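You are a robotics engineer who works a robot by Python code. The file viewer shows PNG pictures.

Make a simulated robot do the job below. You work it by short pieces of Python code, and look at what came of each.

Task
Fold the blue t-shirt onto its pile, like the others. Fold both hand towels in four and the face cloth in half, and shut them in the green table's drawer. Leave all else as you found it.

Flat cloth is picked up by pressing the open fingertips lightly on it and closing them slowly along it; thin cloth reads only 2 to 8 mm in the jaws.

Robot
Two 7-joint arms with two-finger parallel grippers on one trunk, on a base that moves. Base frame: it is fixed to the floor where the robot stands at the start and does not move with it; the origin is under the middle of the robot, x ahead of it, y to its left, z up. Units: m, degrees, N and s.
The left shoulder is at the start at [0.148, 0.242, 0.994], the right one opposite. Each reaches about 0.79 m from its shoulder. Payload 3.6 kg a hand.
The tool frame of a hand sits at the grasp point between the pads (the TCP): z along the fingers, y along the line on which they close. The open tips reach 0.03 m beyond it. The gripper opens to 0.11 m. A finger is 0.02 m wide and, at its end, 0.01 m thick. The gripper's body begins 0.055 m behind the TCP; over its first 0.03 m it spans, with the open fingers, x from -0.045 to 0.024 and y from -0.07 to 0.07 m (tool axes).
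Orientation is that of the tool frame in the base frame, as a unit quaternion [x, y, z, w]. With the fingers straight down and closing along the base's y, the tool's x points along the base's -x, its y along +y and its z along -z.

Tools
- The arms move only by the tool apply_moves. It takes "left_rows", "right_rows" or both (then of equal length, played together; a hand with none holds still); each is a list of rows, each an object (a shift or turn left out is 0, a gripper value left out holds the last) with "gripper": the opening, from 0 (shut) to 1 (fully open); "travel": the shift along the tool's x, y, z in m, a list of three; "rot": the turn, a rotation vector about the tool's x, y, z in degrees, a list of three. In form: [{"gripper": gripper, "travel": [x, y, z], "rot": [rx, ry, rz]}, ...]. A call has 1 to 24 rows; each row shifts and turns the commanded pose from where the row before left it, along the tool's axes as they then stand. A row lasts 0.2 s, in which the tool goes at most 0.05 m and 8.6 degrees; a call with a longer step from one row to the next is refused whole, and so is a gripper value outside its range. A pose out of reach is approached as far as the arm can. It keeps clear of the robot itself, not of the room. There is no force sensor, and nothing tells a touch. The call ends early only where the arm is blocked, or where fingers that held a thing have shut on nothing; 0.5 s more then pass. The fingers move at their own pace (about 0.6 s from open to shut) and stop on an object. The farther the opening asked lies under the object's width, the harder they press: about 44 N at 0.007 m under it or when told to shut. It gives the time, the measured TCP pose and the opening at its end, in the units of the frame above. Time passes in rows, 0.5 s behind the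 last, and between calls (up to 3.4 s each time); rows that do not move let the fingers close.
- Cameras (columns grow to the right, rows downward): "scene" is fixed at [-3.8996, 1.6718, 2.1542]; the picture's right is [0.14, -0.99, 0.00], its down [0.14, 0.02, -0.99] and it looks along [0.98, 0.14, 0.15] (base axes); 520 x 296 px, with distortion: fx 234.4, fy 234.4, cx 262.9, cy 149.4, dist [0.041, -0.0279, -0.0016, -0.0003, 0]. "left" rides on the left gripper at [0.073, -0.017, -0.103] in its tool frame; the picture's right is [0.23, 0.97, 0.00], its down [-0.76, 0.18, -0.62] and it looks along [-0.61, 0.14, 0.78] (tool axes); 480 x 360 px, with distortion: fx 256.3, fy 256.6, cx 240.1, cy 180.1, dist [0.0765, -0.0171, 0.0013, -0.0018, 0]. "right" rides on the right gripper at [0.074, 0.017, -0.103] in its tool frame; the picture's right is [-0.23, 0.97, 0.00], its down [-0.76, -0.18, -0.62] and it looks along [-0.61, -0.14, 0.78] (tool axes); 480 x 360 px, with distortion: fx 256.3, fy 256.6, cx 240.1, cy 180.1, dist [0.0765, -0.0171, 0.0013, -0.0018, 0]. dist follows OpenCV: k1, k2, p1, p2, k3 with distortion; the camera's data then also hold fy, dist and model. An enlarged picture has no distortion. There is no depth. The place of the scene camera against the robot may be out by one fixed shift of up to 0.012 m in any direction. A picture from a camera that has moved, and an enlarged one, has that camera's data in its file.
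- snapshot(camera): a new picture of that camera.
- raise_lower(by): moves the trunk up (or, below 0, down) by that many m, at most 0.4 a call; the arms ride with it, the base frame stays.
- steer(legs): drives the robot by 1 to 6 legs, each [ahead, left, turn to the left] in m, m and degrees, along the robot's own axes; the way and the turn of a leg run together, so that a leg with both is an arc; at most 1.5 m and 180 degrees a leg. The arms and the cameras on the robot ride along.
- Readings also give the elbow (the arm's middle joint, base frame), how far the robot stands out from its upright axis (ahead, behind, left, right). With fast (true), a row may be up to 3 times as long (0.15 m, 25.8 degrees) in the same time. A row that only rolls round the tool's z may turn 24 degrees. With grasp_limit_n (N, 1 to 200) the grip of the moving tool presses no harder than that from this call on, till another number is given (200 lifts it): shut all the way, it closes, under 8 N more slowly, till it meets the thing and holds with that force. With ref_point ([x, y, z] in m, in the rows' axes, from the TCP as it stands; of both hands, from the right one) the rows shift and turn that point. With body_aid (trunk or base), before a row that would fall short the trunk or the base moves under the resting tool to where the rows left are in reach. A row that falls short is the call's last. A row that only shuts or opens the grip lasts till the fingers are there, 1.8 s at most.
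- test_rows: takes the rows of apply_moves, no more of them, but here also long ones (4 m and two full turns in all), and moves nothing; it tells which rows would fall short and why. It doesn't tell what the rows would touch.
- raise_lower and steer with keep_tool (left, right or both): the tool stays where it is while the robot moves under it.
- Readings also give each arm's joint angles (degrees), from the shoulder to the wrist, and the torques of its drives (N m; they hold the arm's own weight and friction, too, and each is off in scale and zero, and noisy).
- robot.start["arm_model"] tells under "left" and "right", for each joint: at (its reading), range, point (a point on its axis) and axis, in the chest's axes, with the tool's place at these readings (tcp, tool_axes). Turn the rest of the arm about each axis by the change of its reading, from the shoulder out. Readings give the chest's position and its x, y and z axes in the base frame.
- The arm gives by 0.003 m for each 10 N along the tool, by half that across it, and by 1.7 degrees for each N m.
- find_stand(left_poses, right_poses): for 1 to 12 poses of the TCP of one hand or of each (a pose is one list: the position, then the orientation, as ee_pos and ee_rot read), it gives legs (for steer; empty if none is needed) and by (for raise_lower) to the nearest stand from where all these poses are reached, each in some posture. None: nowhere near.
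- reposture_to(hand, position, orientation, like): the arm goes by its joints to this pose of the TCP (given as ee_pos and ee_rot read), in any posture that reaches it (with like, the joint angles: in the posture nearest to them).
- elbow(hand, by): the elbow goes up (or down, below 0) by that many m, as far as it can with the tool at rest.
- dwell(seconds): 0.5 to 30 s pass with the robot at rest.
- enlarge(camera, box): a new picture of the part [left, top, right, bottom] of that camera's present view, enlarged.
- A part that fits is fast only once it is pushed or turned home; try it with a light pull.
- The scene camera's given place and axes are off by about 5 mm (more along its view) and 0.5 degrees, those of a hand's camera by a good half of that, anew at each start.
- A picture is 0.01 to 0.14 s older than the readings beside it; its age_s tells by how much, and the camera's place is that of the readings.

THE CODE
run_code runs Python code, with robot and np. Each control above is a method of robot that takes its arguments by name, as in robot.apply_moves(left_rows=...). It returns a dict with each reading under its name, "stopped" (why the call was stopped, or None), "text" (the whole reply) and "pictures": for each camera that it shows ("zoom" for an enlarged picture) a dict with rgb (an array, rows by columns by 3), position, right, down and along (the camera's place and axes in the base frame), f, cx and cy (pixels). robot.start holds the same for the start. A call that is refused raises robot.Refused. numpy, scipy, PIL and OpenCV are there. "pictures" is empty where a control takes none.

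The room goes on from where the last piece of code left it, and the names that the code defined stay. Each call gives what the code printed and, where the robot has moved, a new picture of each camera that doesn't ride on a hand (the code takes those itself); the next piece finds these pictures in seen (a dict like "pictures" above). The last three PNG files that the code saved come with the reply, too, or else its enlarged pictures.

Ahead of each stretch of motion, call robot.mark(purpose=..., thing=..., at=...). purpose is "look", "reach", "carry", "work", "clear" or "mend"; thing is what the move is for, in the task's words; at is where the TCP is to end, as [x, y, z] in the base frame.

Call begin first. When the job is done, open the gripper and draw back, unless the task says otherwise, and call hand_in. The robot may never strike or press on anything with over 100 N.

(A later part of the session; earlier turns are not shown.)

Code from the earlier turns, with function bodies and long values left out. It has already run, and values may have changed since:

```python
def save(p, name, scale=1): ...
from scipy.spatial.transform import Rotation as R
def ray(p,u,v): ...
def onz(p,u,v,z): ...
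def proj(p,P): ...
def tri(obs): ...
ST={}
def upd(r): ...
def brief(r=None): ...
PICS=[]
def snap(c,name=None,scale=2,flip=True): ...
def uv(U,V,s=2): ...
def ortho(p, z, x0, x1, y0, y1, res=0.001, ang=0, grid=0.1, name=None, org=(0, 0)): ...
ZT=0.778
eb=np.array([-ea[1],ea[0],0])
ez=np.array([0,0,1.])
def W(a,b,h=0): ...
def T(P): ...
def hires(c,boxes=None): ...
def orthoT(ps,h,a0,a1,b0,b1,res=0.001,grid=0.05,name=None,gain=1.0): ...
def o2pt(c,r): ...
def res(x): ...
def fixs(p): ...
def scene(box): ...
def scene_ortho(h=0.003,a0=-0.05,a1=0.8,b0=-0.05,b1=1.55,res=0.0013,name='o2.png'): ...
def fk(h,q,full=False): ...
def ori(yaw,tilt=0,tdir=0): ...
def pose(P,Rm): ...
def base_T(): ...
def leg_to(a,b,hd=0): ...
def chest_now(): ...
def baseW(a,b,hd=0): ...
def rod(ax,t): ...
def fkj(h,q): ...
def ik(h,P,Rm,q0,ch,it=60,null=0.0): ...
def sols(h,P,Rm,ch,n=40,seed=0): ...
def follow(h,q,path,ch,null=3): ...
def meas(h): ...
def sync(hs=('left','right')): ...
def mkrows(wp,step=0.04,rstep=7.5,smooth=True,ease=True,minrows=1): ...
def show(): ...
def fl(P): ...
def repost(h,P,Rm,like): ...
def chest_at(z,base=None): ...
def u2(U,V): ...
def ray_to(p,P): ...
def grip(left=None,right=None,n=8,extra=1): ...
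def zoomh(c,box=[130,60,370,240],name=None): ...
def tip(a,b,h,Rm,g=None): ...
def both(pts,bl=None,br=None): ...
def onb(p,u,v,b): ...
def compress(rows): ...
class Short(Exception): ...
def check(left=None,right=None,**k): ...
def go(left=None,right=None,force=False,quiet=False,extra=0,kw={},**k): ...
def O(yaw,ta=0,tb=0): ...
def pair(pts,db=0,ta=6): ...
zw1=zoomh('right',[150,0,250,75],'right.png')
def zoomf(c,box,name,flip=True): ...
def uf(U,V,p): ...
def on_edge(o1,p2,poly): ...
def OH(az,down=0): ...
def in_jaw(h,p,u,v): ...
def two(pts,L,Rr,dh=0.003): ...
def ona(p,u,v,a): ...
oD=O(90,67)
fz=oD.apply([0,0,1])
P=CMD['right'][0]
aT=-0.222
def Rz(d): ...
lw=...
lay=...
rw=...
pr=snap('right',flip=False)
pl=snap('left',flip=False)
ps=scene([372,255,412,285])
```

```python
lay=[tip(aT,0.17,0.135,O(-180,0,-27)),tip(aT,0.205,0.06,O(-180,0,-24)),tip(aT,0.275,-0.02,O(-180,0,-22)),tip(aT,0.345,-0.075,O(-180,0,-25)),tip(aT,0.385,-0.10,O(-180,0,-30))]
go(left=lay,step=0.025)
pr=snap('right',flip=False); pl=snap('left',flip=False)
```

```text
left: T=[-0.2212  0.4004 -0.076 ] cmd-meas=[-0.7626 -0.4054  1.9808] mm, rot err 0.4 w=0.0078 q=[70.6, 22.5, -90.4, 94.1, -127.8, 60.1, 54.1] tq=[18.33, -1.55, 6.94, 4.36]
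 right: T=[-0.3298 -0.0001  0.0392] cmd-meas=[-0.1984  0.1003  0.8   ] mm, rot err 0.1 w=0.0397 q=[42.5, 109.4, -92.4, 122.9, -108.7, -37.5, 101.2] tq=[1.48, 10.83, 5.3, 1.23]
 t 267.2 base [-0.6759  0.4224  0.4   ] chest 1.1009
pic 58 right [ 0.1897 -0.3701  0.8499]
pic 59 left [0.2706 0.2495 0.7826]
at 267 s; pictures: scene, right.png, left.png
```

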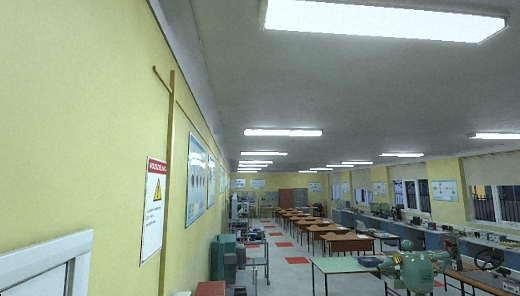

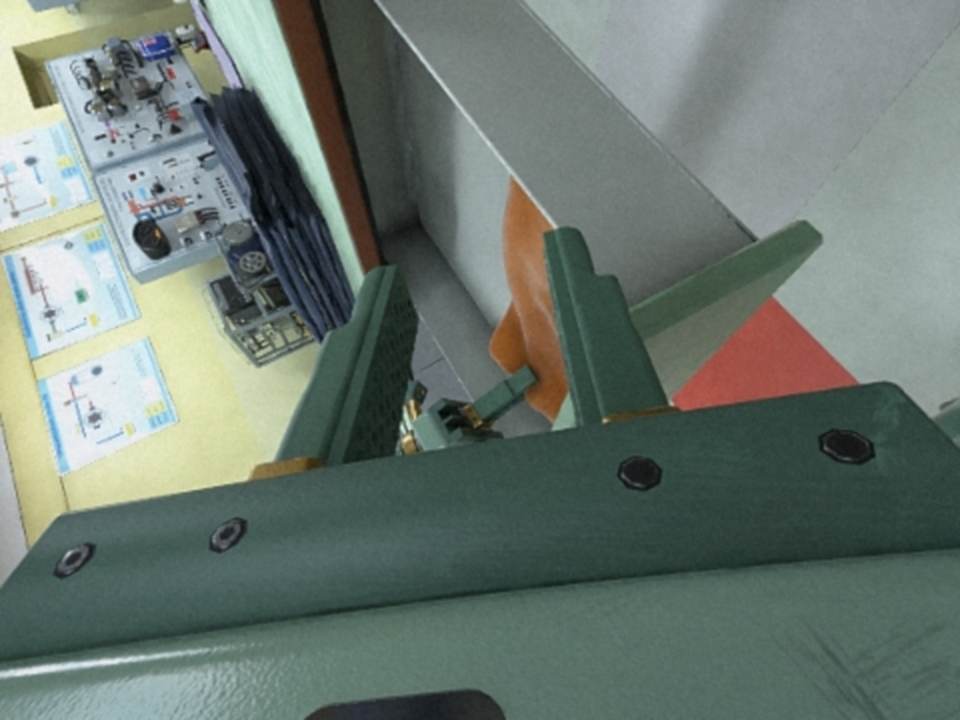

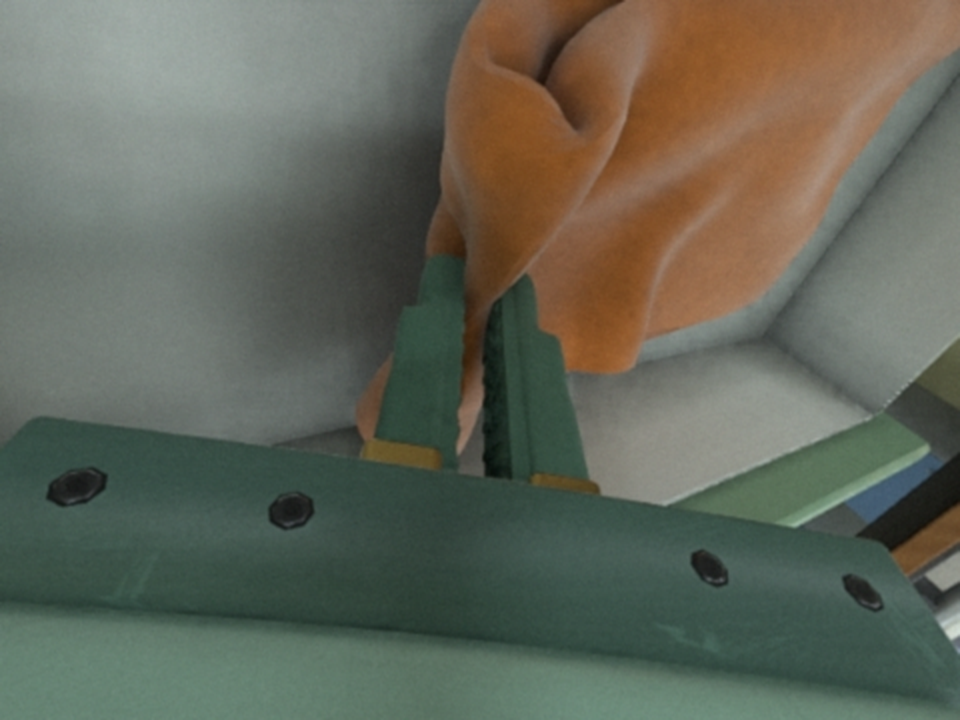

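```python
go(left=[tip(aT+0.004,0.398,-0.108,O(-180,0,-28))],step=0.008,quiet=True)
grip(left=0.28,n=1,extra=0)
robot.mark(purpose='clear',thing='orange hand towel',at=fl(W(-0.17,0.38,0.15)))
go(left=[tip(aT+0.004,0.418,-0.106,O(-180,0,-18)),tip(aT+0.004,0.435,-0.085,O(-180,0,-10)),tip(aT+0.02,0.43,0.0,O(-180,0,-8)),tip(-0.14,0.38,0.12,O(-180,5,-10),0.6)],step=0.028)
pl=snap('left',flip=False)
orthoT(pl,-0.125,-0.35,0.0,0.05,0.6,res=0.0006,name='o1.png')
```

```text
left: T=[-0.2173  0.4125 -0.0827] cmd-meas=[-0.6535 -0.437   1.1884] mm, rot err 0.4 w=0.0309 q=[70.9, 23.3, -91.0, 93.4, -127.7, 60.6, 53.0] tq=[17.51, -0.84, 6.86, 4.28]
 right: T=[-0.3298 -0.0001  0.0393] cmd-meas=[-0.1984  0.1003  0.7   ] mm, rot err 0.1 w=0.0397 q=[42.5, 109.4, -92.4, 122.9, -108.7, -37.4, 101.2] tq=[1.4, 11.02, 5.77, 1.28]
 t 268.5 base [-0.6759  0.4224  0.4   ] chest 1.1009
 left: T=[-0.1413  0.3856  0.1475] cmd-meas=[-1.2749 -0.3625  1.9318] mm, rot err 0.4 w=0.0659 q=[105.5, 9.4, -89.5, 84.9, -119.7, 96.3, 46.5] tq=[22.87, -0.98, 8.27, -0.14]
 right: T=[-0.3297 -0.0002  0.0392] cmd-meas=[-0.2708  0.2218  0.8   ] mm, rot err 0.1 w=0.0397 q=[42.5, 109.4, -92.4, 122.9, -108.6, -37.4, 101.2] tq=[0.76, 10.88, 5.38, 1.31]
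 t 271.3 base [-0.6759  0.4224  0.4   ] chest 1.1009
pic 60 left [0.3505 0.2224 1.0301]
at 271 s; pictures: scene, left.png, o1.png
```

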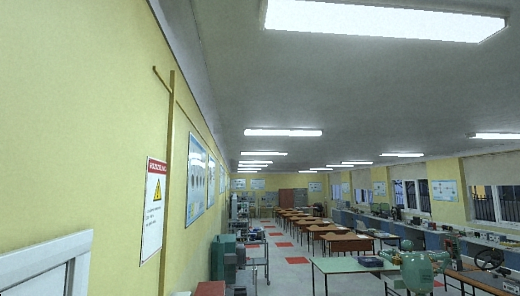

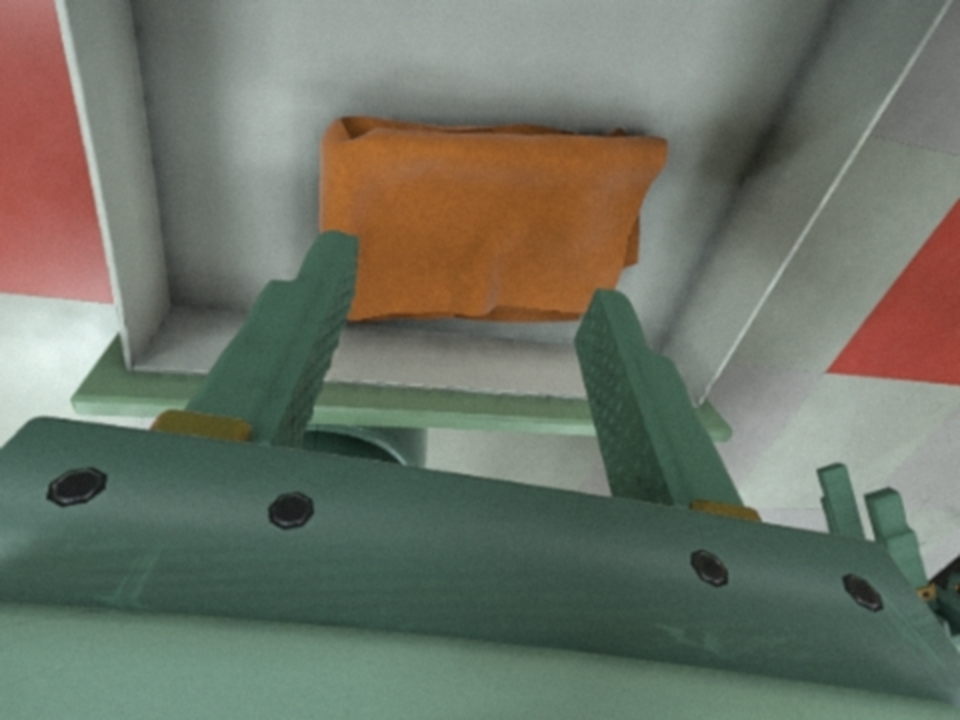

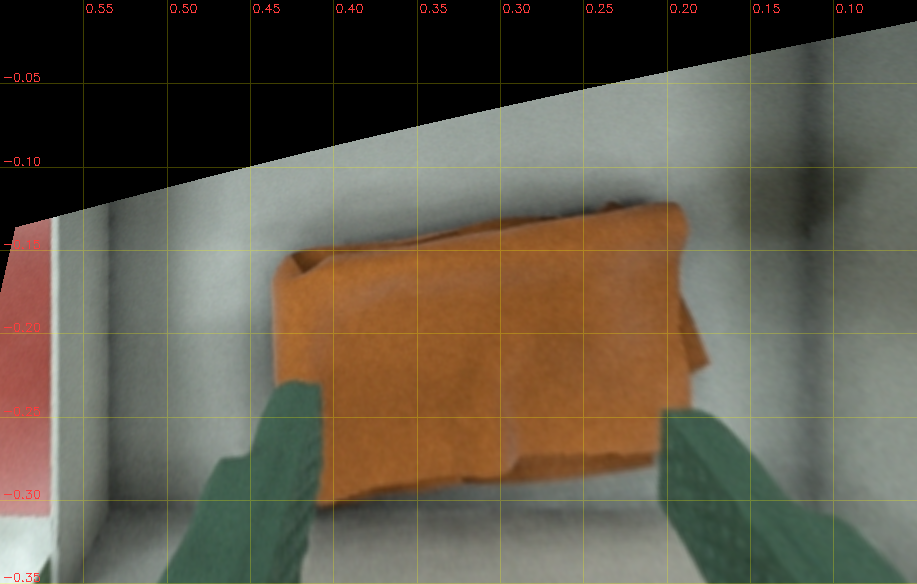

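```python
zl=zoomh('left',[250,45,370,175],'left.png')
zl2=zoomh('left',[150,40,340,180],'left2.png')
ps=scene([378,272,402,288]); save(ps,'z.png',2)
```

```text
at 271 s; pictures: left.png, left2.png, z.png
```

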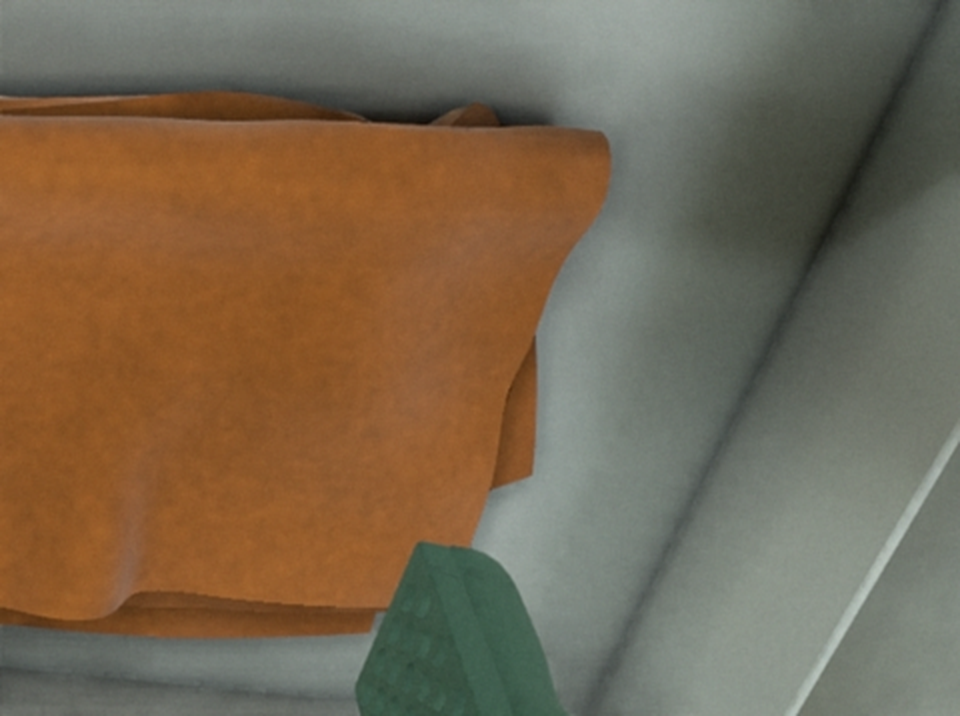

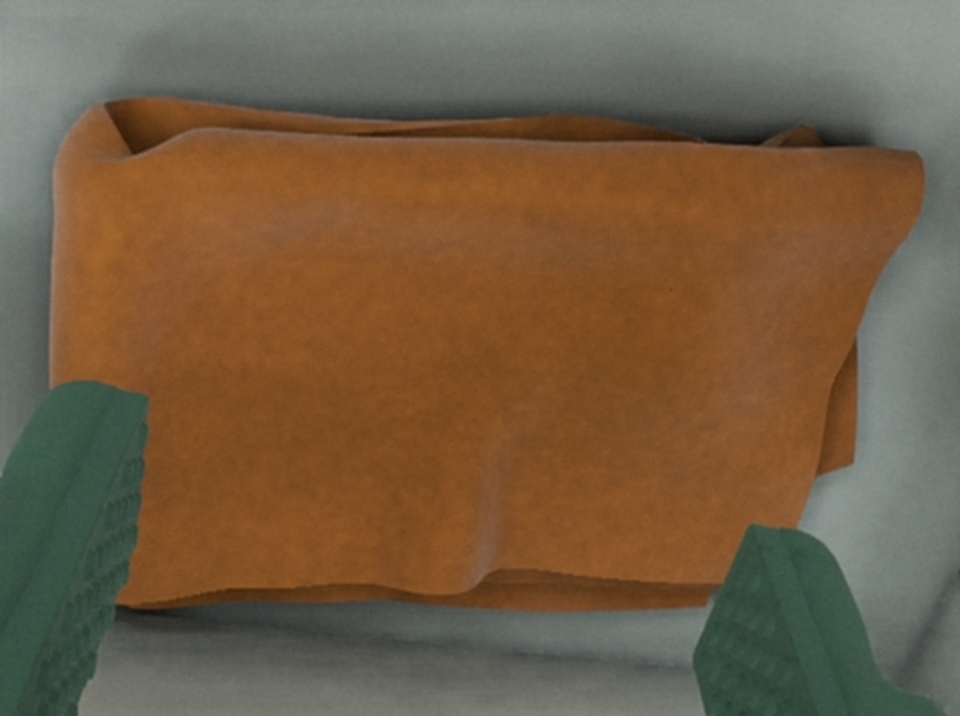

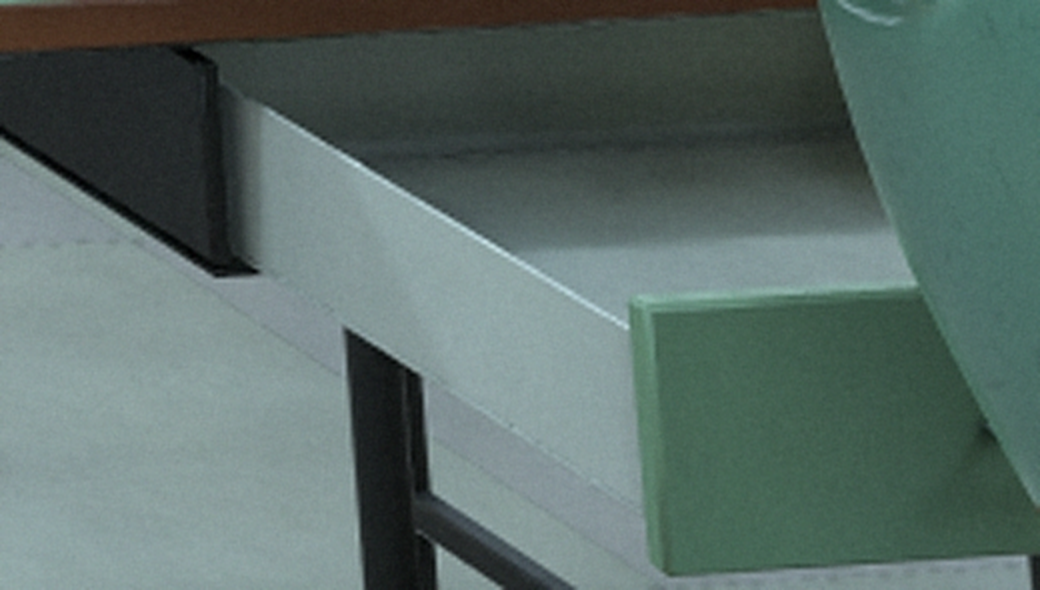

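```python
robot.mark(purpose='clear',thing='orange hand towel',at=fl(W(-0.25,0.68,0.25)))
go(left=[tip(-0.2,0.55,0.19,O(-135,5),0.5),tip(-0.25,0.70,0.22,O(-90,5),0.5)],quiet=True)
robot.mark(purpose='mend',thing='orange hand towel',at=fl(W(-0.215,0.175,-0.10)))
repost('right',W(-0.215,0.16,0.10),O(90,0),[110,55,-105,115,-115,90,115]); show()
pr=snap('right',flip=False)
zr=zoomh('right',[150,20,350,170],'right2.png')
```

```text
None 
 left: T=[-0.2526  0.7     0.2479] cmd-meas=[-0.0003  0.0449  1.9858] mm, rot err 0.2 w=0.0539 q=[117.7, 64.7, -81.2, 125.6, -121.8, 126.7, 107.3] tq=[13.43, -2.01, 6.38, -2.72]
 right: T=[-0.2145  0.1601  0.0995] cmd-meas=[-0.5216 -0.1051  0.5   ] mm, rot err 0.2 w=0.0397 q=[110.5, 59.2, -103.7, 119.1, -120.6, 97.9, 120.1] tq=[10.71, -0.46, 9.21, 0.28]
 t 277.7 base [-0.6759  0.4224  0.4   ] chest 1.0999
pic 61 right [ 0.2829 -0.1407  0.9801]
at 278 s; pictures: scene, right.png, right2.png
```

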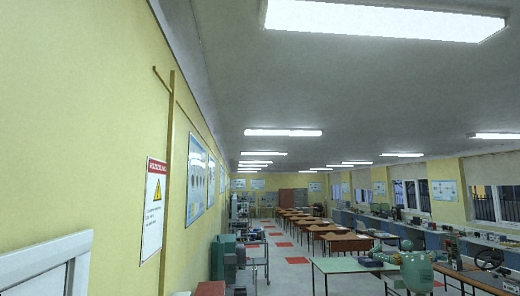

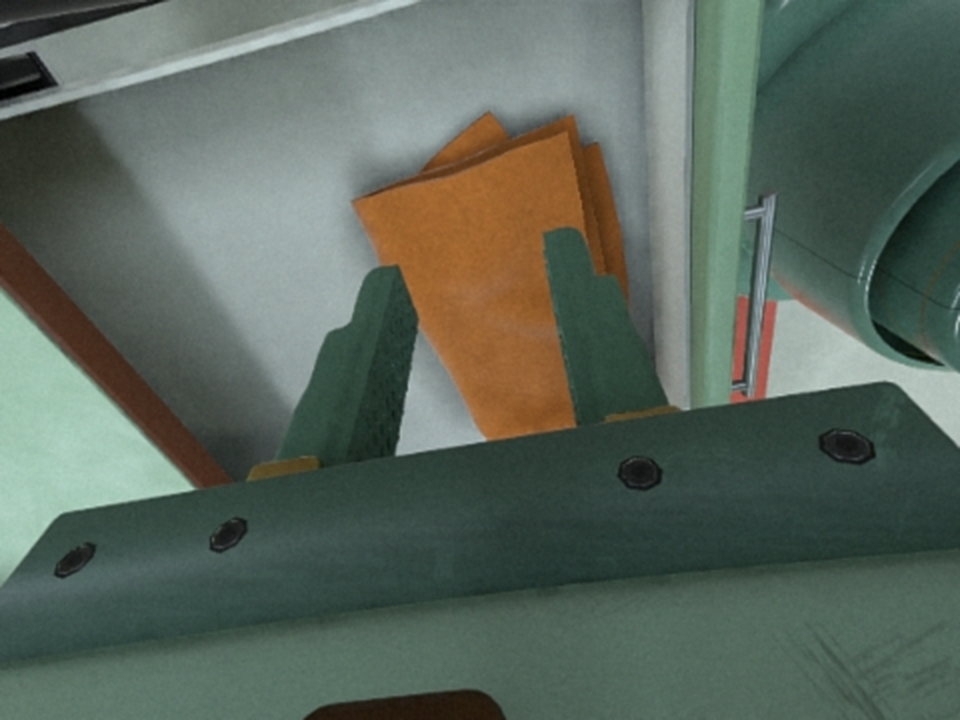

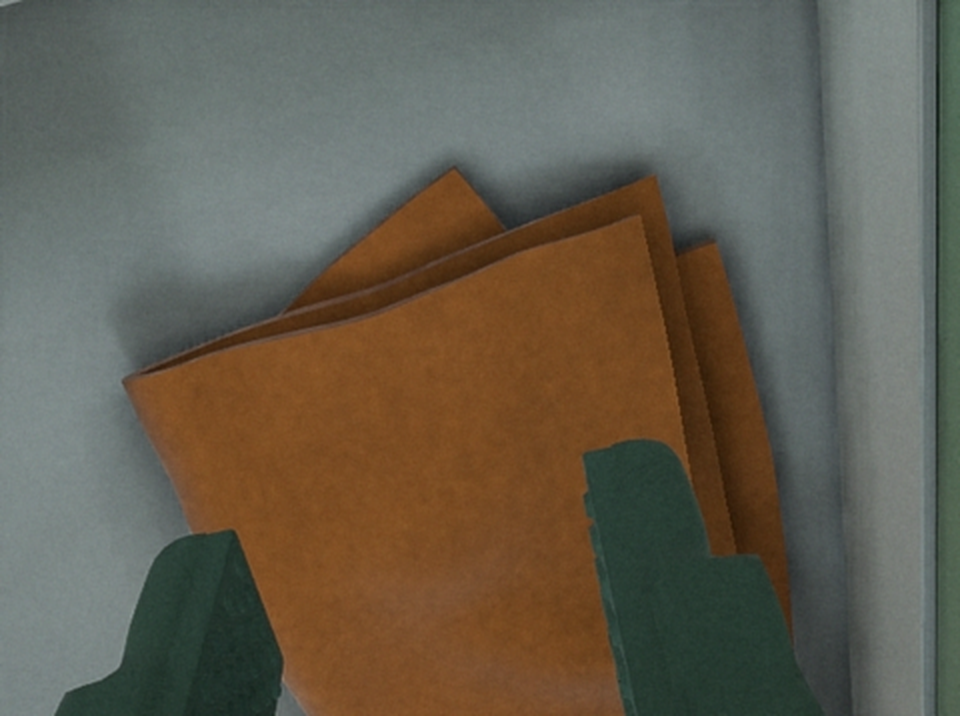

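```python
X,e=tri([(zr,*u2(455,167)),(zl,*u2(532,476))]); print('stray',T(X),e)
X,e=tri([(zr,*u2(123,381)),(zl,*u2(608,135))]); print('top fold corner',T(X),e)
for nm,px,h in[('stray',(455,167),-0.131),('stray side',(508,230),-0.131),('stray end',(283,315),-0.131),('c2',(656,177),-0.125),('c1',(641,215),-0.121),('c4',(716,241),-0.131),('top end',(400,275),-0.122)]:
    print(nm,T(onz(zr,*u2(*px),ZT+h)))
```

```text
stray [-0.2217  0.1636 -0.1385] [0.0022303631819418864, 0.0022303631819417923]
top fold corner [-0.1211  0.1922 -0.1267] [0.0003985421998663271, 0.0003985421998663367]
stray [-0.22    0.1609 -0.131 ]
stray side [-0.2299  0.1785 -0.131 ]
stray end [-0.1676  0.1861 -0.131 ]
c2 [-0.2676  0.1729 -0.125 ]
c1 [-0.2625  0.1797 -0.121 ]
c4 [-0.2814  0.1932 -0.131 ]
top end [-0.2012  0.1805 -0.122 ]
at 278 s; pictures: none, as the robot has not moved
```

```python
om=O(90,-15)
go(right=[tip(-0.215,0.163,-0.04,om,0.0),tip(-0.216,0.164,-0.10,om),tip(-0.216,0.164,-0.122,om)],step=0.025)
zr=zoomh('right',[170,70,310,175],'right2.png')
```

```text
left: T=[-0.2523  0.7     0.2481] cmd-meas=[-0.3156  0.0216  1.7858] mm, rot err 0.2 w=0.0539 q=[117.6, 64.7, -81.2, 125.6, -121.8, 126.6, 107.3] tq=[13.16, -1.93, 6.34, -2.74]
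 right: T=[-0.2085  0.1641 -0.093 ] cmd-meas=[ 0.2895 -0.0657 -0.0222] mm, rot err 0.1 w=0.0 q=[86.6, 43.6, -108.0, 89.4, -115.3, 83.6, 112.4] tq=[13.31, 2.24, 7.75, 1.52]
 t 279.9 base [-0.6759  0.4224  0.4   ] chest 1.1004
at 280 s; pictures: scene, right2.png
```

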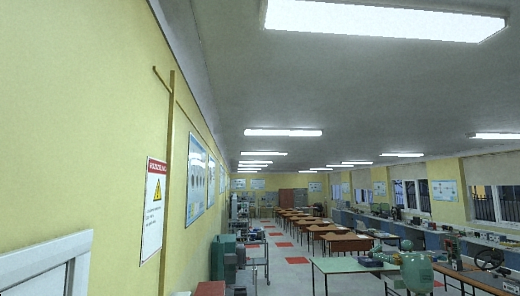

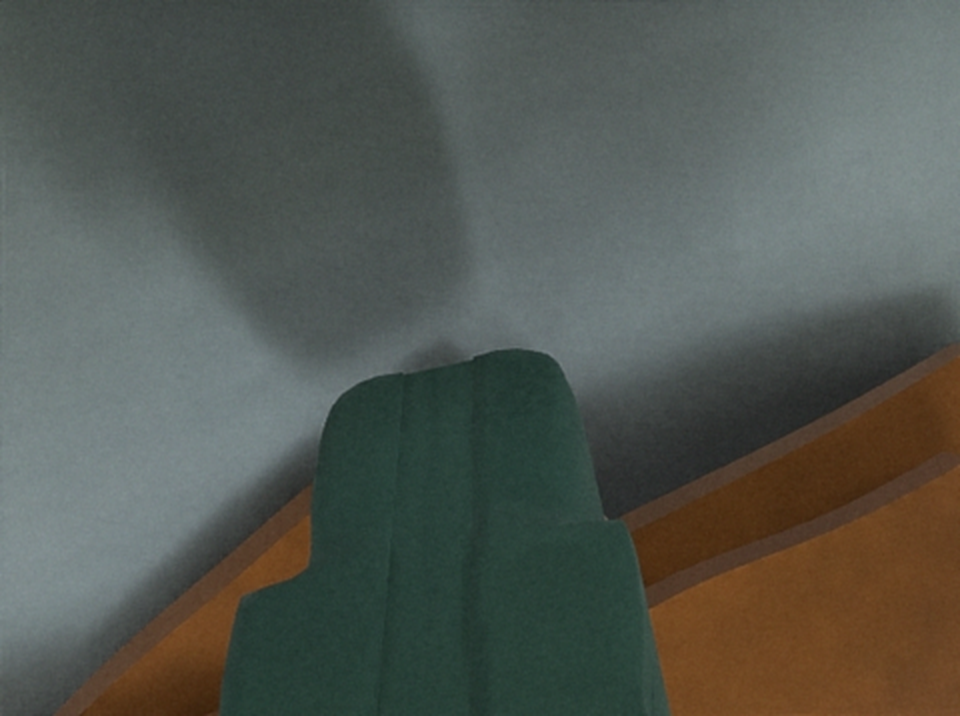

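```python
go(right=[tip(-0.216,0.166,-0.135,om)],step=0.007)
zr=zoomh('right',[170,70,310,175],'right2.png')
```

```text
left: T=[-0.2525  0.7     0.2481] cmd-meas=[-0.1217 -0.0275  1.7858] mm, rot err 0.2 w=0.0539 q=[117.6, 64.7, -81.2, 125.6, -121.8, 126.6, 107.3] tq=[13.21, -2.18, 6.46, -2.76]
 right: T=[-0.2082  0.1661 -0.1059] cmd-meas=[-0.0073 -0.0536 -0.1222] mm, rot err 0.2 w=0.0 q=[84.9, 42.5, -107.8, 87.4, -115.5, 82.2, 112.5] tq=[12.55, 1.25, 7.82, 0.61]
 t 280.8 base [-0.6759  0.4224  0.4   ] chest 1.1007
at 281 s; pictures: scene, right2.png
```

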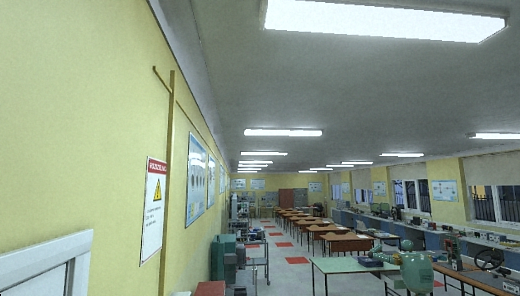

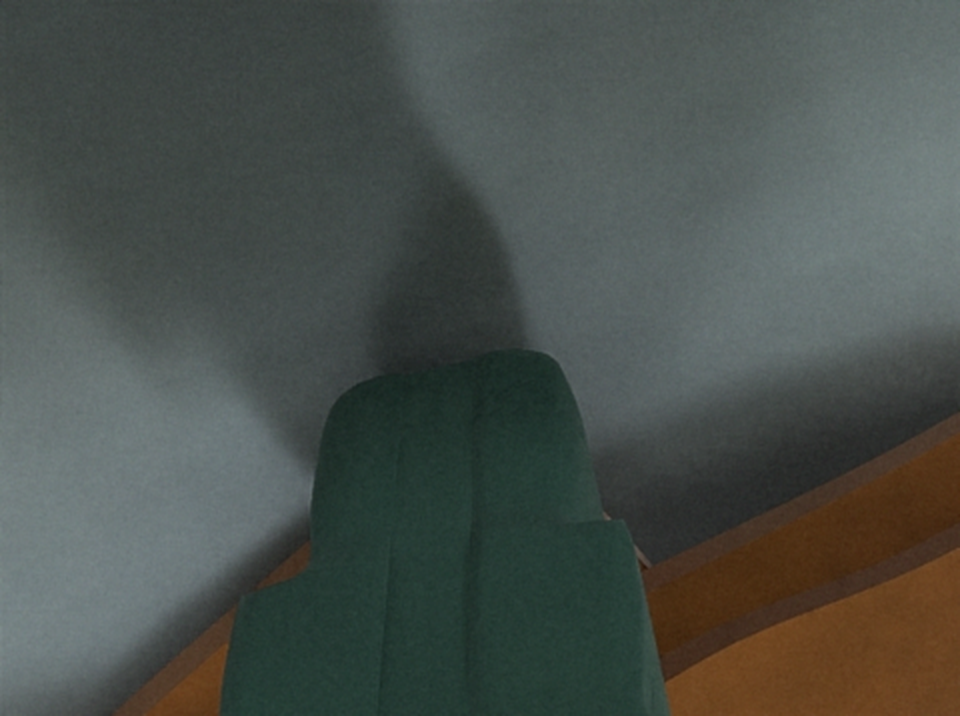

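```python
go(right=[tip(-0.216,0.168,-0.140,om)],step=0.007)
zr=zoomh('right',[100,40,400,265],'right2.png')
```

```text
left: T=[-0.253   0.7001  0.2481] cmd-meas=[ 0.3875 -0.0532  1.7858] mm, rot err 0.2 w=0.0539 q=[117.6, 64.7, -81.3, 125.6, -121.8, 126.5, 107.3] tq=[12.84, -2.02, 6.63, -2.47]
 right: T=[-0.2073  0.1676 -0.1074] cmd-meas=[-0.909   0.421  -3.6222] mm, rot err 0.2 w=0.0 q=[84.7, 42.0, -107.7, 86.8, -115.4, 82.1, 112.4] tq=[10.61, 2.01, 5.91, 1.17]
 t 281.3 base [-0.6759  0.4224  0.4   ] chest 1.1009
at 281 s; pictures: scene, right2.png
```

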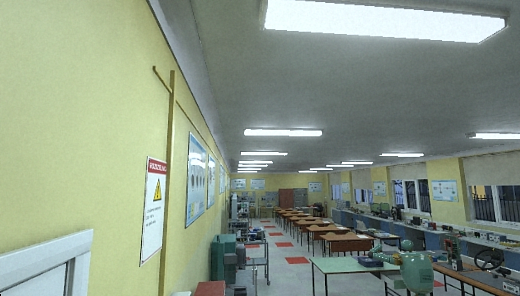

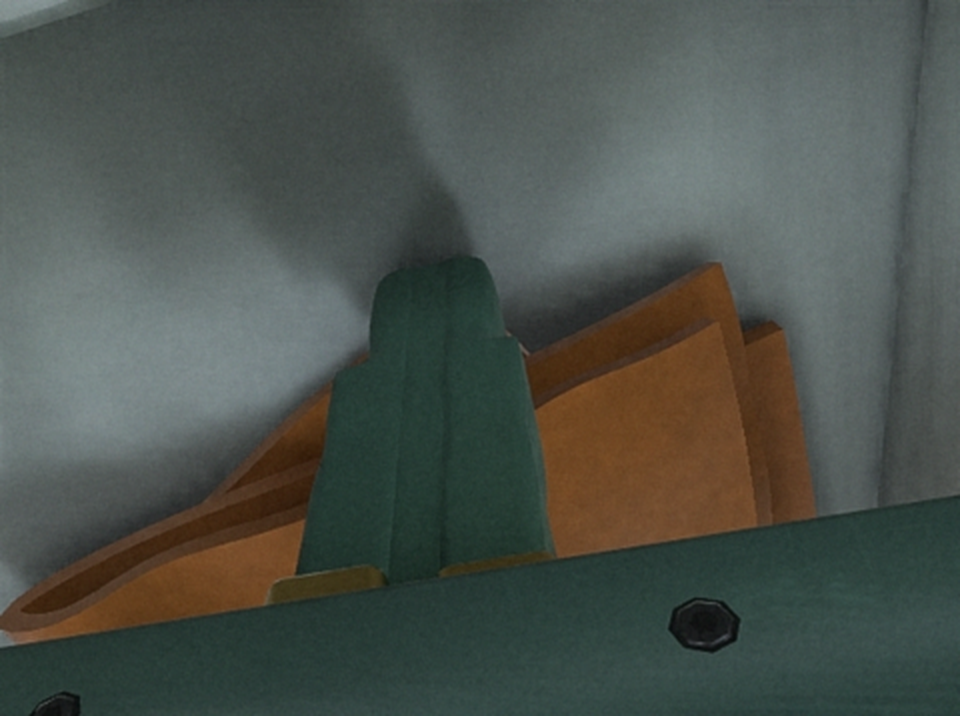

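```python
robot.mark(purpose='mend',thing='orange hand towel',at=fl(W(-0.255,0.165,-0.107)))
go(right=[tip(-0.222,0.168,-0.1378,om),tip(-0.262,0.165,-0.1378,om)],step=0.008)
zr=zoomh('right',[100,40,400,265],'right2.png')
```

```text
left: T=[-0.2528  0.7001  0.248 ] cmd-meas=[ 0.1691 -0.1011  1.8858] mm, rot err 0.2 w=0.0539 q=[117.6, 64.7, -81.2, 125.6, -121.8, 126.6, 107.3] tq=[13.64, -2.15, 6.43, -2.65]
 right: T=[-0.2527  0.1661 -0.1069] cmd-meas=[-1.5503 -1.0594 -1.9222] mm, rot err 0.5 w=0.0 q=[83.5, 47.7, -108.5, 98.3, -120.0, 80.5, 119.9] tq=[9.13, 2.46, 5.78, 1.78]
 t 283.2 base [-0.6759  0.4224  0.4   ] chest 1.1007
at 283 s; pictures: scene, right2.png
```

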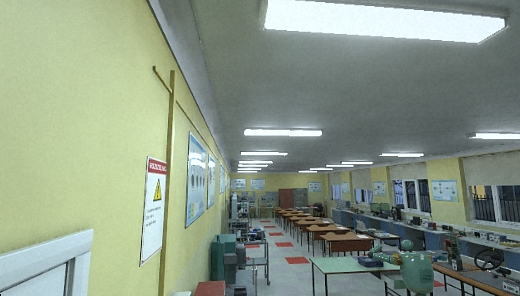

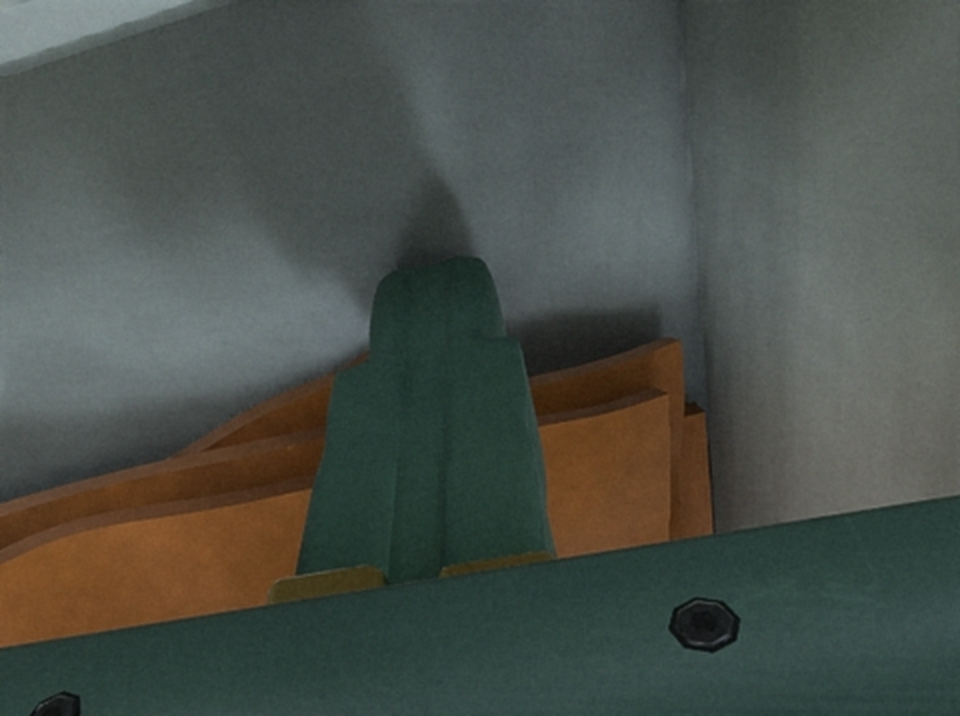

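```python
om2=O(90,-30)
go(right=[tip(-0.272,0.166,-0.1368,O(90,-26)),tip(-0.289,0.167,-0.1364,om2)],step=0.006,rstep=3)
zr=zoomh('right',[100,40,400,265],'right2.png')
```

```text
left: T=[-0.2528  0.7001  0.2481] cmd-meas=[ 0.1691 -0.1011  1.7858] mm, rot err 0.2 w=0.0539 q=[117.8, 64.7, -81.2, 125.6, -121.7, 126.8, 107.2] tq=[13.49, -1.83, 6.83, -2.55]
 right: T=[-0.2725  0.1674 -0.1076] cmd-meas=[-1.5276 -0.3529 -2.8192] mm, rot err 0.3 w=0.0 q=[84.4, 42.6, -111.6, 89.2, -108.0, 89.9, 107.8] tq=[9.48, 2.49, 5.71, 0.76]
 t 285.1 base [-0.6759  0.4224  0.4   ] chest 1.0995
at 285 s; pictures: scene, right2.png
```

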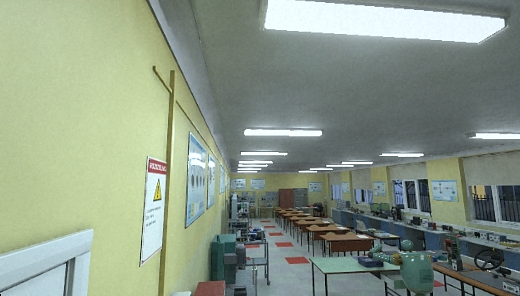

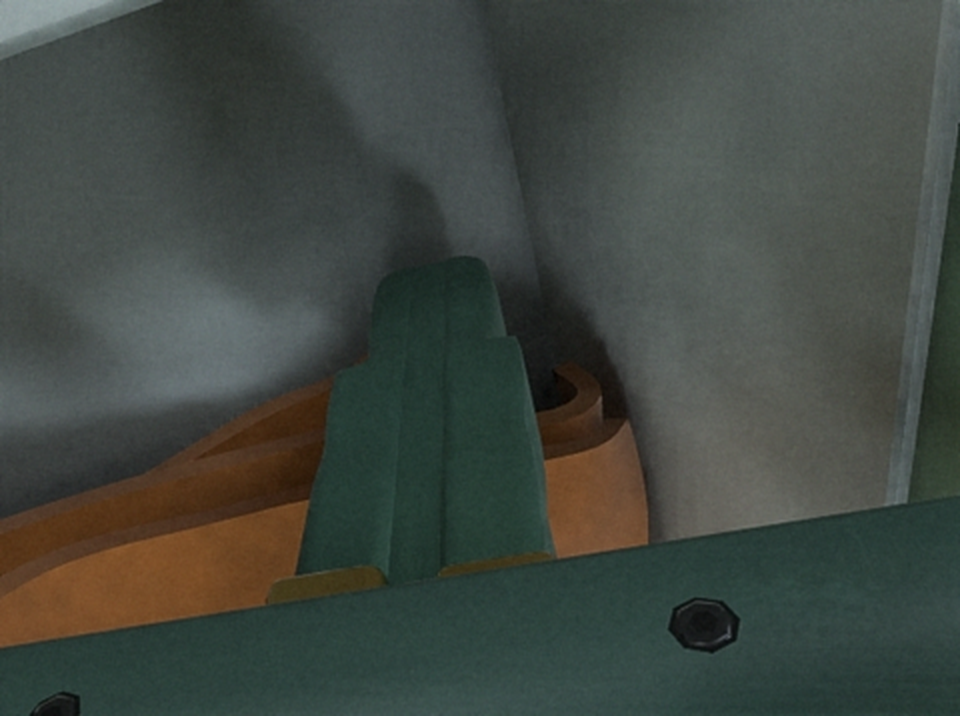

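```python
go(right=[tip(-0.284,0.163,-0.115,om2),tip(-0.25,0.15,-0.03,O(90,-15),0.3),tip(-0.23,0.17,0.06,O(90,0),0.6)],step=0.025)
pr=snap('right',flip=False)
zr=zoomh('right',[170,20,370,220],'right2.png')
```

```text
left: T=[-0.2525  0.6999  0.248 ] cmd-meas=[-0.0972  0.0695  1.8858] mm, rot err 0.2 w=0.0539 q=[117.8, 64.7, -81.2, 125.6, -121.8, 126.8, 107.2] tq=[13.64, -2.0, 6.52, -2.47]
 right: T=[-0.2298  0.1697  0.0899] cmd-meas=[-0.1964  0.3437  0.1   ] mm, rot err 0.2 w=0.0658 q=[109.8, 59.1, -104.6, 122.6, -121.8, 96.6, 124.5] tq=[10.83, -0.64, 9.08, 0.85]
 t 287.5 base [-0.6759  0.4224  0.4   ] chest 1.0996
pic 62 right [ 0.2656 -0.1349  0.9705]
at 288 s; pictures: scene, right.png, right2.png
```

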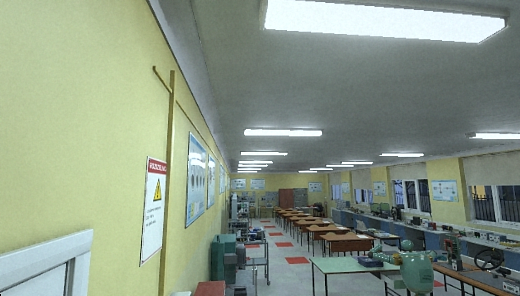

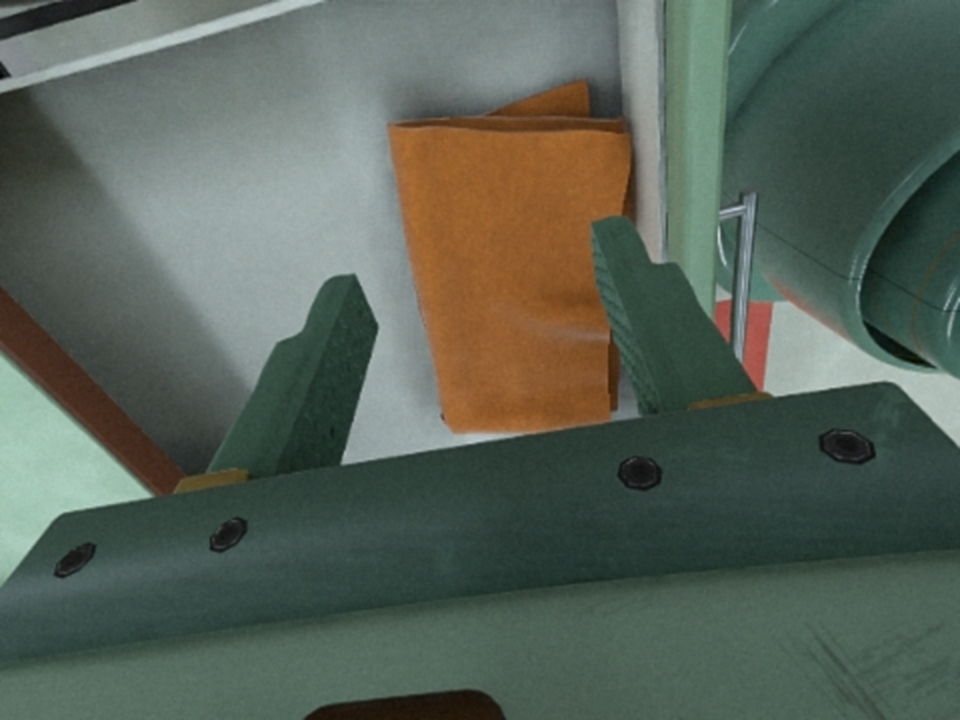

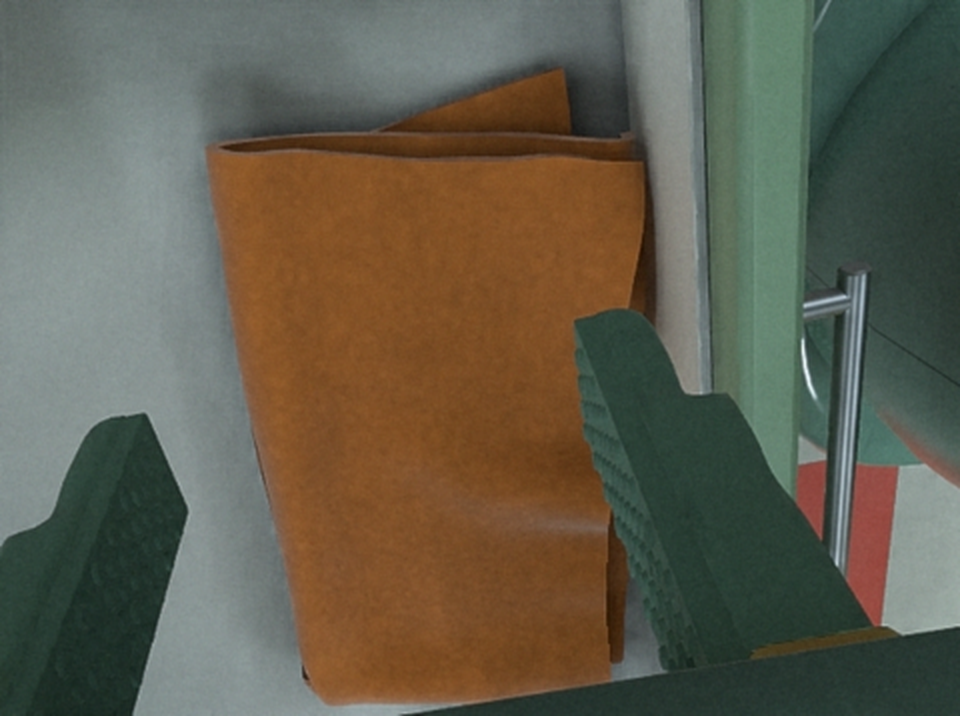

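```python
for nm,px,h in[('stray',(563,68),-0.135),('c1',(645,160),-0.12),('c2',(630,133),-0.128),('foldcorner',(207,146),-0.125),('mainfold far',(320,702),-0.12),('mainfold near',(608,678),-0.12)]:
    print(nm,T(onz(zr,*u2(*px),ZT+h)))
X,e=tri([(PICS[0],*uv(561,302)),(zw1,*u2(711,636))]); print('white corner',T(X),e); hw=T(X)[2]
X,e=tri([(PICS[0],*uv(600,315)),(zw1,*u2(731,452))]); print('white edge pt',T(X),e)
print([T(onz(zw1,*u2(*p),ZT+hw)) for p in[(711,636),(731,452),(598,602),(565,625),(690,420)]])
orthoT(zw1,hw,0.40,0.70,0.10,0.45,res=0.0005,name='o1.png')
```

```text
stray [-0.2914  0.1655 -0.135 ]
c1 [-0.3118  0.1941 -0.12  ]
c2 [-0.3092  0.1873 -0.128 ]
foldcorner [-0.1777  0.1598 -0.125 ]
mainfold far [-0.148   0.4069 -0.12  ]
mainfold near [-0.2829  0.4217 -0.12  ]
white corner [0.4834 0.3891 0.0111] [0.004317838486535729, 0.00431783848653569]
white edge pt [0.4636 0.3367 0.0047] [0.0036187341933064895, 0.003618734193306551]
[array([0.4801, 0.3857, 0.0111]), array([0.4584, 0.3327, 0.0111]), array([0.516 , 0.3694, 0.0111]), array([0.5298, 0.3748, 0.0111]), array([0.4692, 0.3215, 0.0111])]
at 288 s; pictures: o1.png
```

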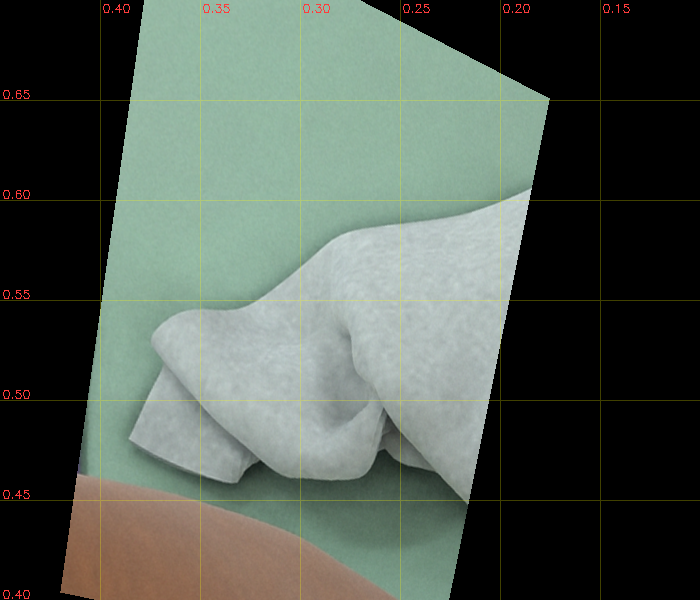

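```python
def legs_to(pts):
    sv=ST['robot x, y, heading']; out=[]
    for a,b,hd in pts:
        out.append(leg_to(a,b,hd)); ST['robot x, y, heading']=baseW(a,b,hd)
    ST['robot x, y, heading']=sv; return out
ow=Rz(-25)*O(180,0)
ow=R.from_rotvec(ow.apply([0,1,0])*0)*ow
def lean_x(Rm,deg):
    """lean the fingers toward the tool's +x by deg (about the closing axis)"""
    return Rm*R.from_rotvec(np.radians([0,deg,0]))
for tl in (15,22,28):
  for st in((-0.21,0.78,0),(-0.21,0.79,8)):
    c=chest_at(1.17,baseW(*st)); o=lean_x(ow,tl)
    q,e,el=ik('right',tip(0.49,0.371,0.0,o)[0],o,[88,0,-109,46,-107,72,50],c,null=3); print(tl,st,round(e,3),q.round(0),T(W(0,0)+o.apply([0,0,1])))
robot.mark(purpose='reach',thing='white hand towel',at=fl(W(0.48,0.375,0.03)))
go(right=[tip(-0.21,0.18,0.13,O(140,5),0.36)],quiet=True)
r=upd(robot.raise_lower(by=0.072)); print(r['stopped'])
r=upd(robot.steer(legs=legs_to([(-0.56,0.79,4),(-0.215,0.79,8)]))); print(r['stopped']); sync(); show()
```

```text
15 (-0.21, 0.78, 0) 0.01 [  84.   23. -102.   20. -103.   65.    7.] [ 0.2346 -0.1094 -0.9659]
15 (-0.21, 0.79, 8) 0.0 [  86.   40. -107.   36. -100.   63.   14.] [ 0.2346 -0.1094 -0.9659]
22 (-0.21, 0.78, 0) 0.0 [  86.   28. -108.   33. -105.   56.   22.] [ 0.3395 -0.1583 -0.9272]
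22 (-0.21, 0.79, 8) 0.0 [  87.   46. -110.   50. -109.   53.   32.] [ 0.3395 -0.1583 -0.9272]
28 (-0.21, 0.78, 0) 0.0 [  87.   33. -112.   45. -114.   49.   39.] [ 0.4255 -0.1984 -0.8829]
28 (-0.21, 0.79, 8) 0.0 [  89.   49. -114.   59. -119.   48.   47.] [ 0.4255 -0.1984 -0.8829]
None
None
 left: T=[0.1643 1.1239 0.3205] cmd-meas=[0. 0. 0.] mm, rot err 0.0 w=0.0539 q=[104.4, 61.0, -72.2, 119.8, -130.2, 133.4, 100.5] tq=[14.54, -0.84, 6.72, -1.91]
 right: T=[0.275  0.614  0.2316] cmd-meas=[0. 0. 0.] mm, rot err 0.0 w=0.0384 q=[101.7, 55.4, -87.2, 116.1, -127.2, 111.5, 64.9] tq=[11.76, 0.56, 9.35, -0.08]
 t 298.3 base [-0.2151  0.7901  8.1   ] chest 1.1718
at 298 s; pictures: scene
```

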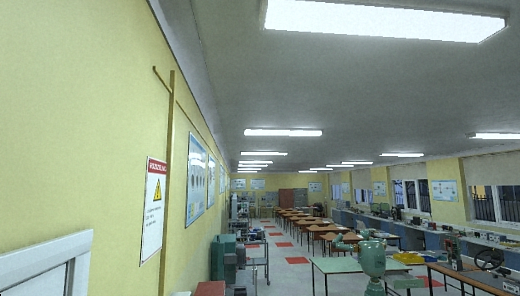

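```python
oW=lean_x(ow,16)
go(right=[tip(0.42,0.45,0.19,O(150,12),0.36),tip(0.485,0.374,0.09,oW,0.36)],step=0.035)
pr=snap('right',flip=False)
zr=zoomh('right',[130,10,370,190],'right2.png')
```

```text
left: T=[0.1644 1.1241 0.3204] cmd-meas=[-0.0491 -0.1939  0.1   ] mm, rot err 0.0 w=0.0539 q=[104.4, 61.0, -72.2, 119.8, -130.2, 133.4, 100.5] tq=[14.72, -1.35, 6.75, -1.87]
 right: T=[0.4772 0.3776 0.1189] cmd-meas=[ 0.3029 -0.0806 -0.0621] mm, rot err 0.1 w=0.0384 q=[88.5, 49.9, -88.3, 52.1, -124.4, 80.3, 15.6] tq=[14.58, 2.2, 7.97, 0.0]
 t 301.1 base [-0.2152  0.79    8.1   ] chest 1.1718
pic 63 right [0.9374 0.2908 1.0157]
at 301 s; pictures: scene, right.png, right2.png
```

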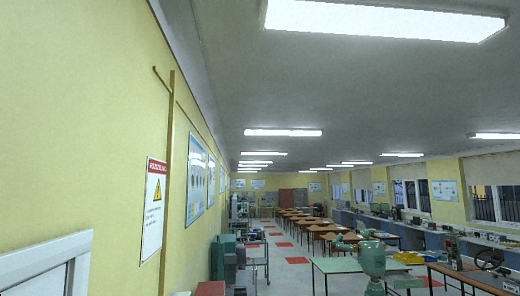

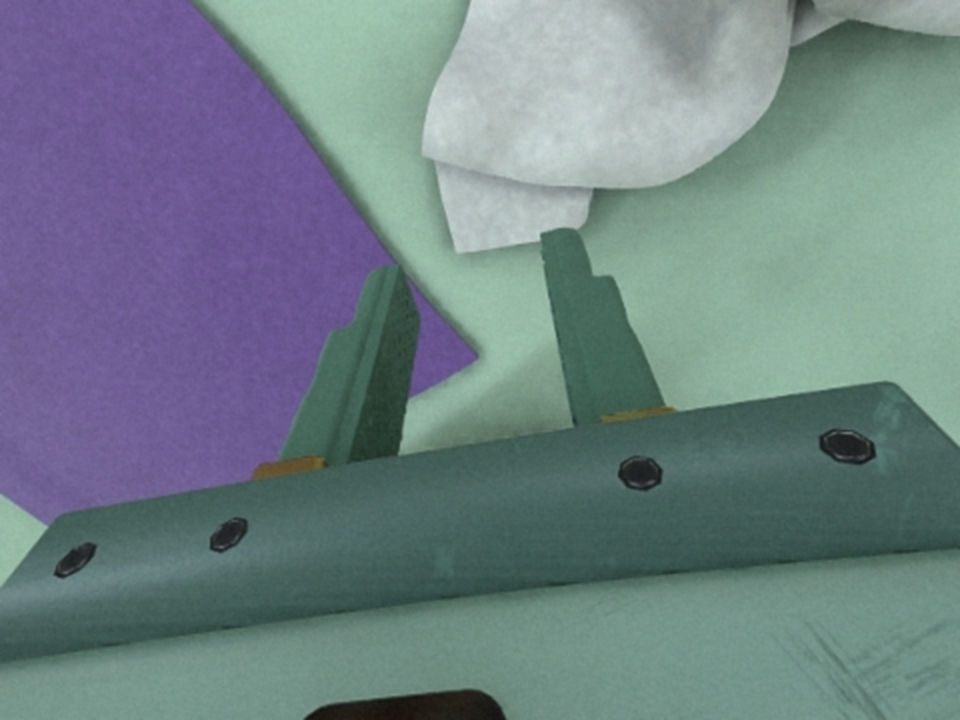

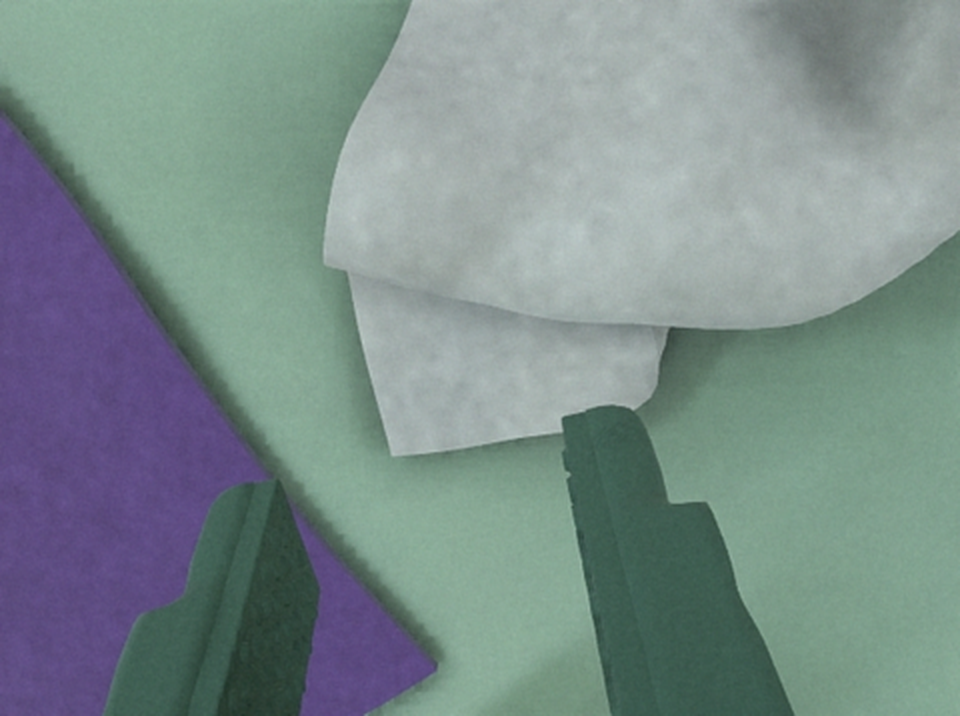

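```python
X,e=tri([(zr,*u2(391,456)),(PICS[0],*uv(561,302)),(zw1,*u2(711,636))]); print('corner',T(X),e); hw=T(X)[2]
X,e=tri([(zr,*u2(325,265)),(zw1,*u2(565,625))]); print('lump tip',T(X),e)
print([T(onz(zr,*u2(*p),ZT+0.006)) for p in[(391,456),(347,272),(565,432),(655,395),(668,328)]])
print('lump edge',[T(onz(zr,*u2(*p),ZT+0.03)) for p in[(325,265),(450,298),(560,320),(680,327)]])
print('face cloth',[T(onz(zr,*u2(*p),ZT+0.004)) for p in[(438,665),(270,475),(150,310)]])
```

```text
corner [0.4864 0.3897 0.0076] [0.001596269367498219, 0.0038000476257967703, 0.005208556819826006]
lump tip [0.5263 0.3741 0.0182] [0.0012118534851298236, 0.0012118534851298247]
[array([0.4876, 0.3909, 0.006 ]), array([0.5231, 0.3743, 0.006 ]), array([0.4686, 0.3571, 0.006 ]), array([0.4635, 0.3373, 0.006 ]), array([0.4733, 0.3276, 0.006 ])]
lump edge [array([0.525 , 0.3736, 0.03  ]), array([0.5061, 0.3586, 0.03  ]), array([0.4904, 0.3445, 0.03  ]), array([0.4757, 0.3274, 0.03  ])]
face cloth [array([0.441 , 0.4139, 0.004 ]), array([0.5007, 0.4161, 0.004 ]), array([0.5434, 0.4134, 0.004 ])]
at 301 s; pictures: none, as the robot has not moved
```

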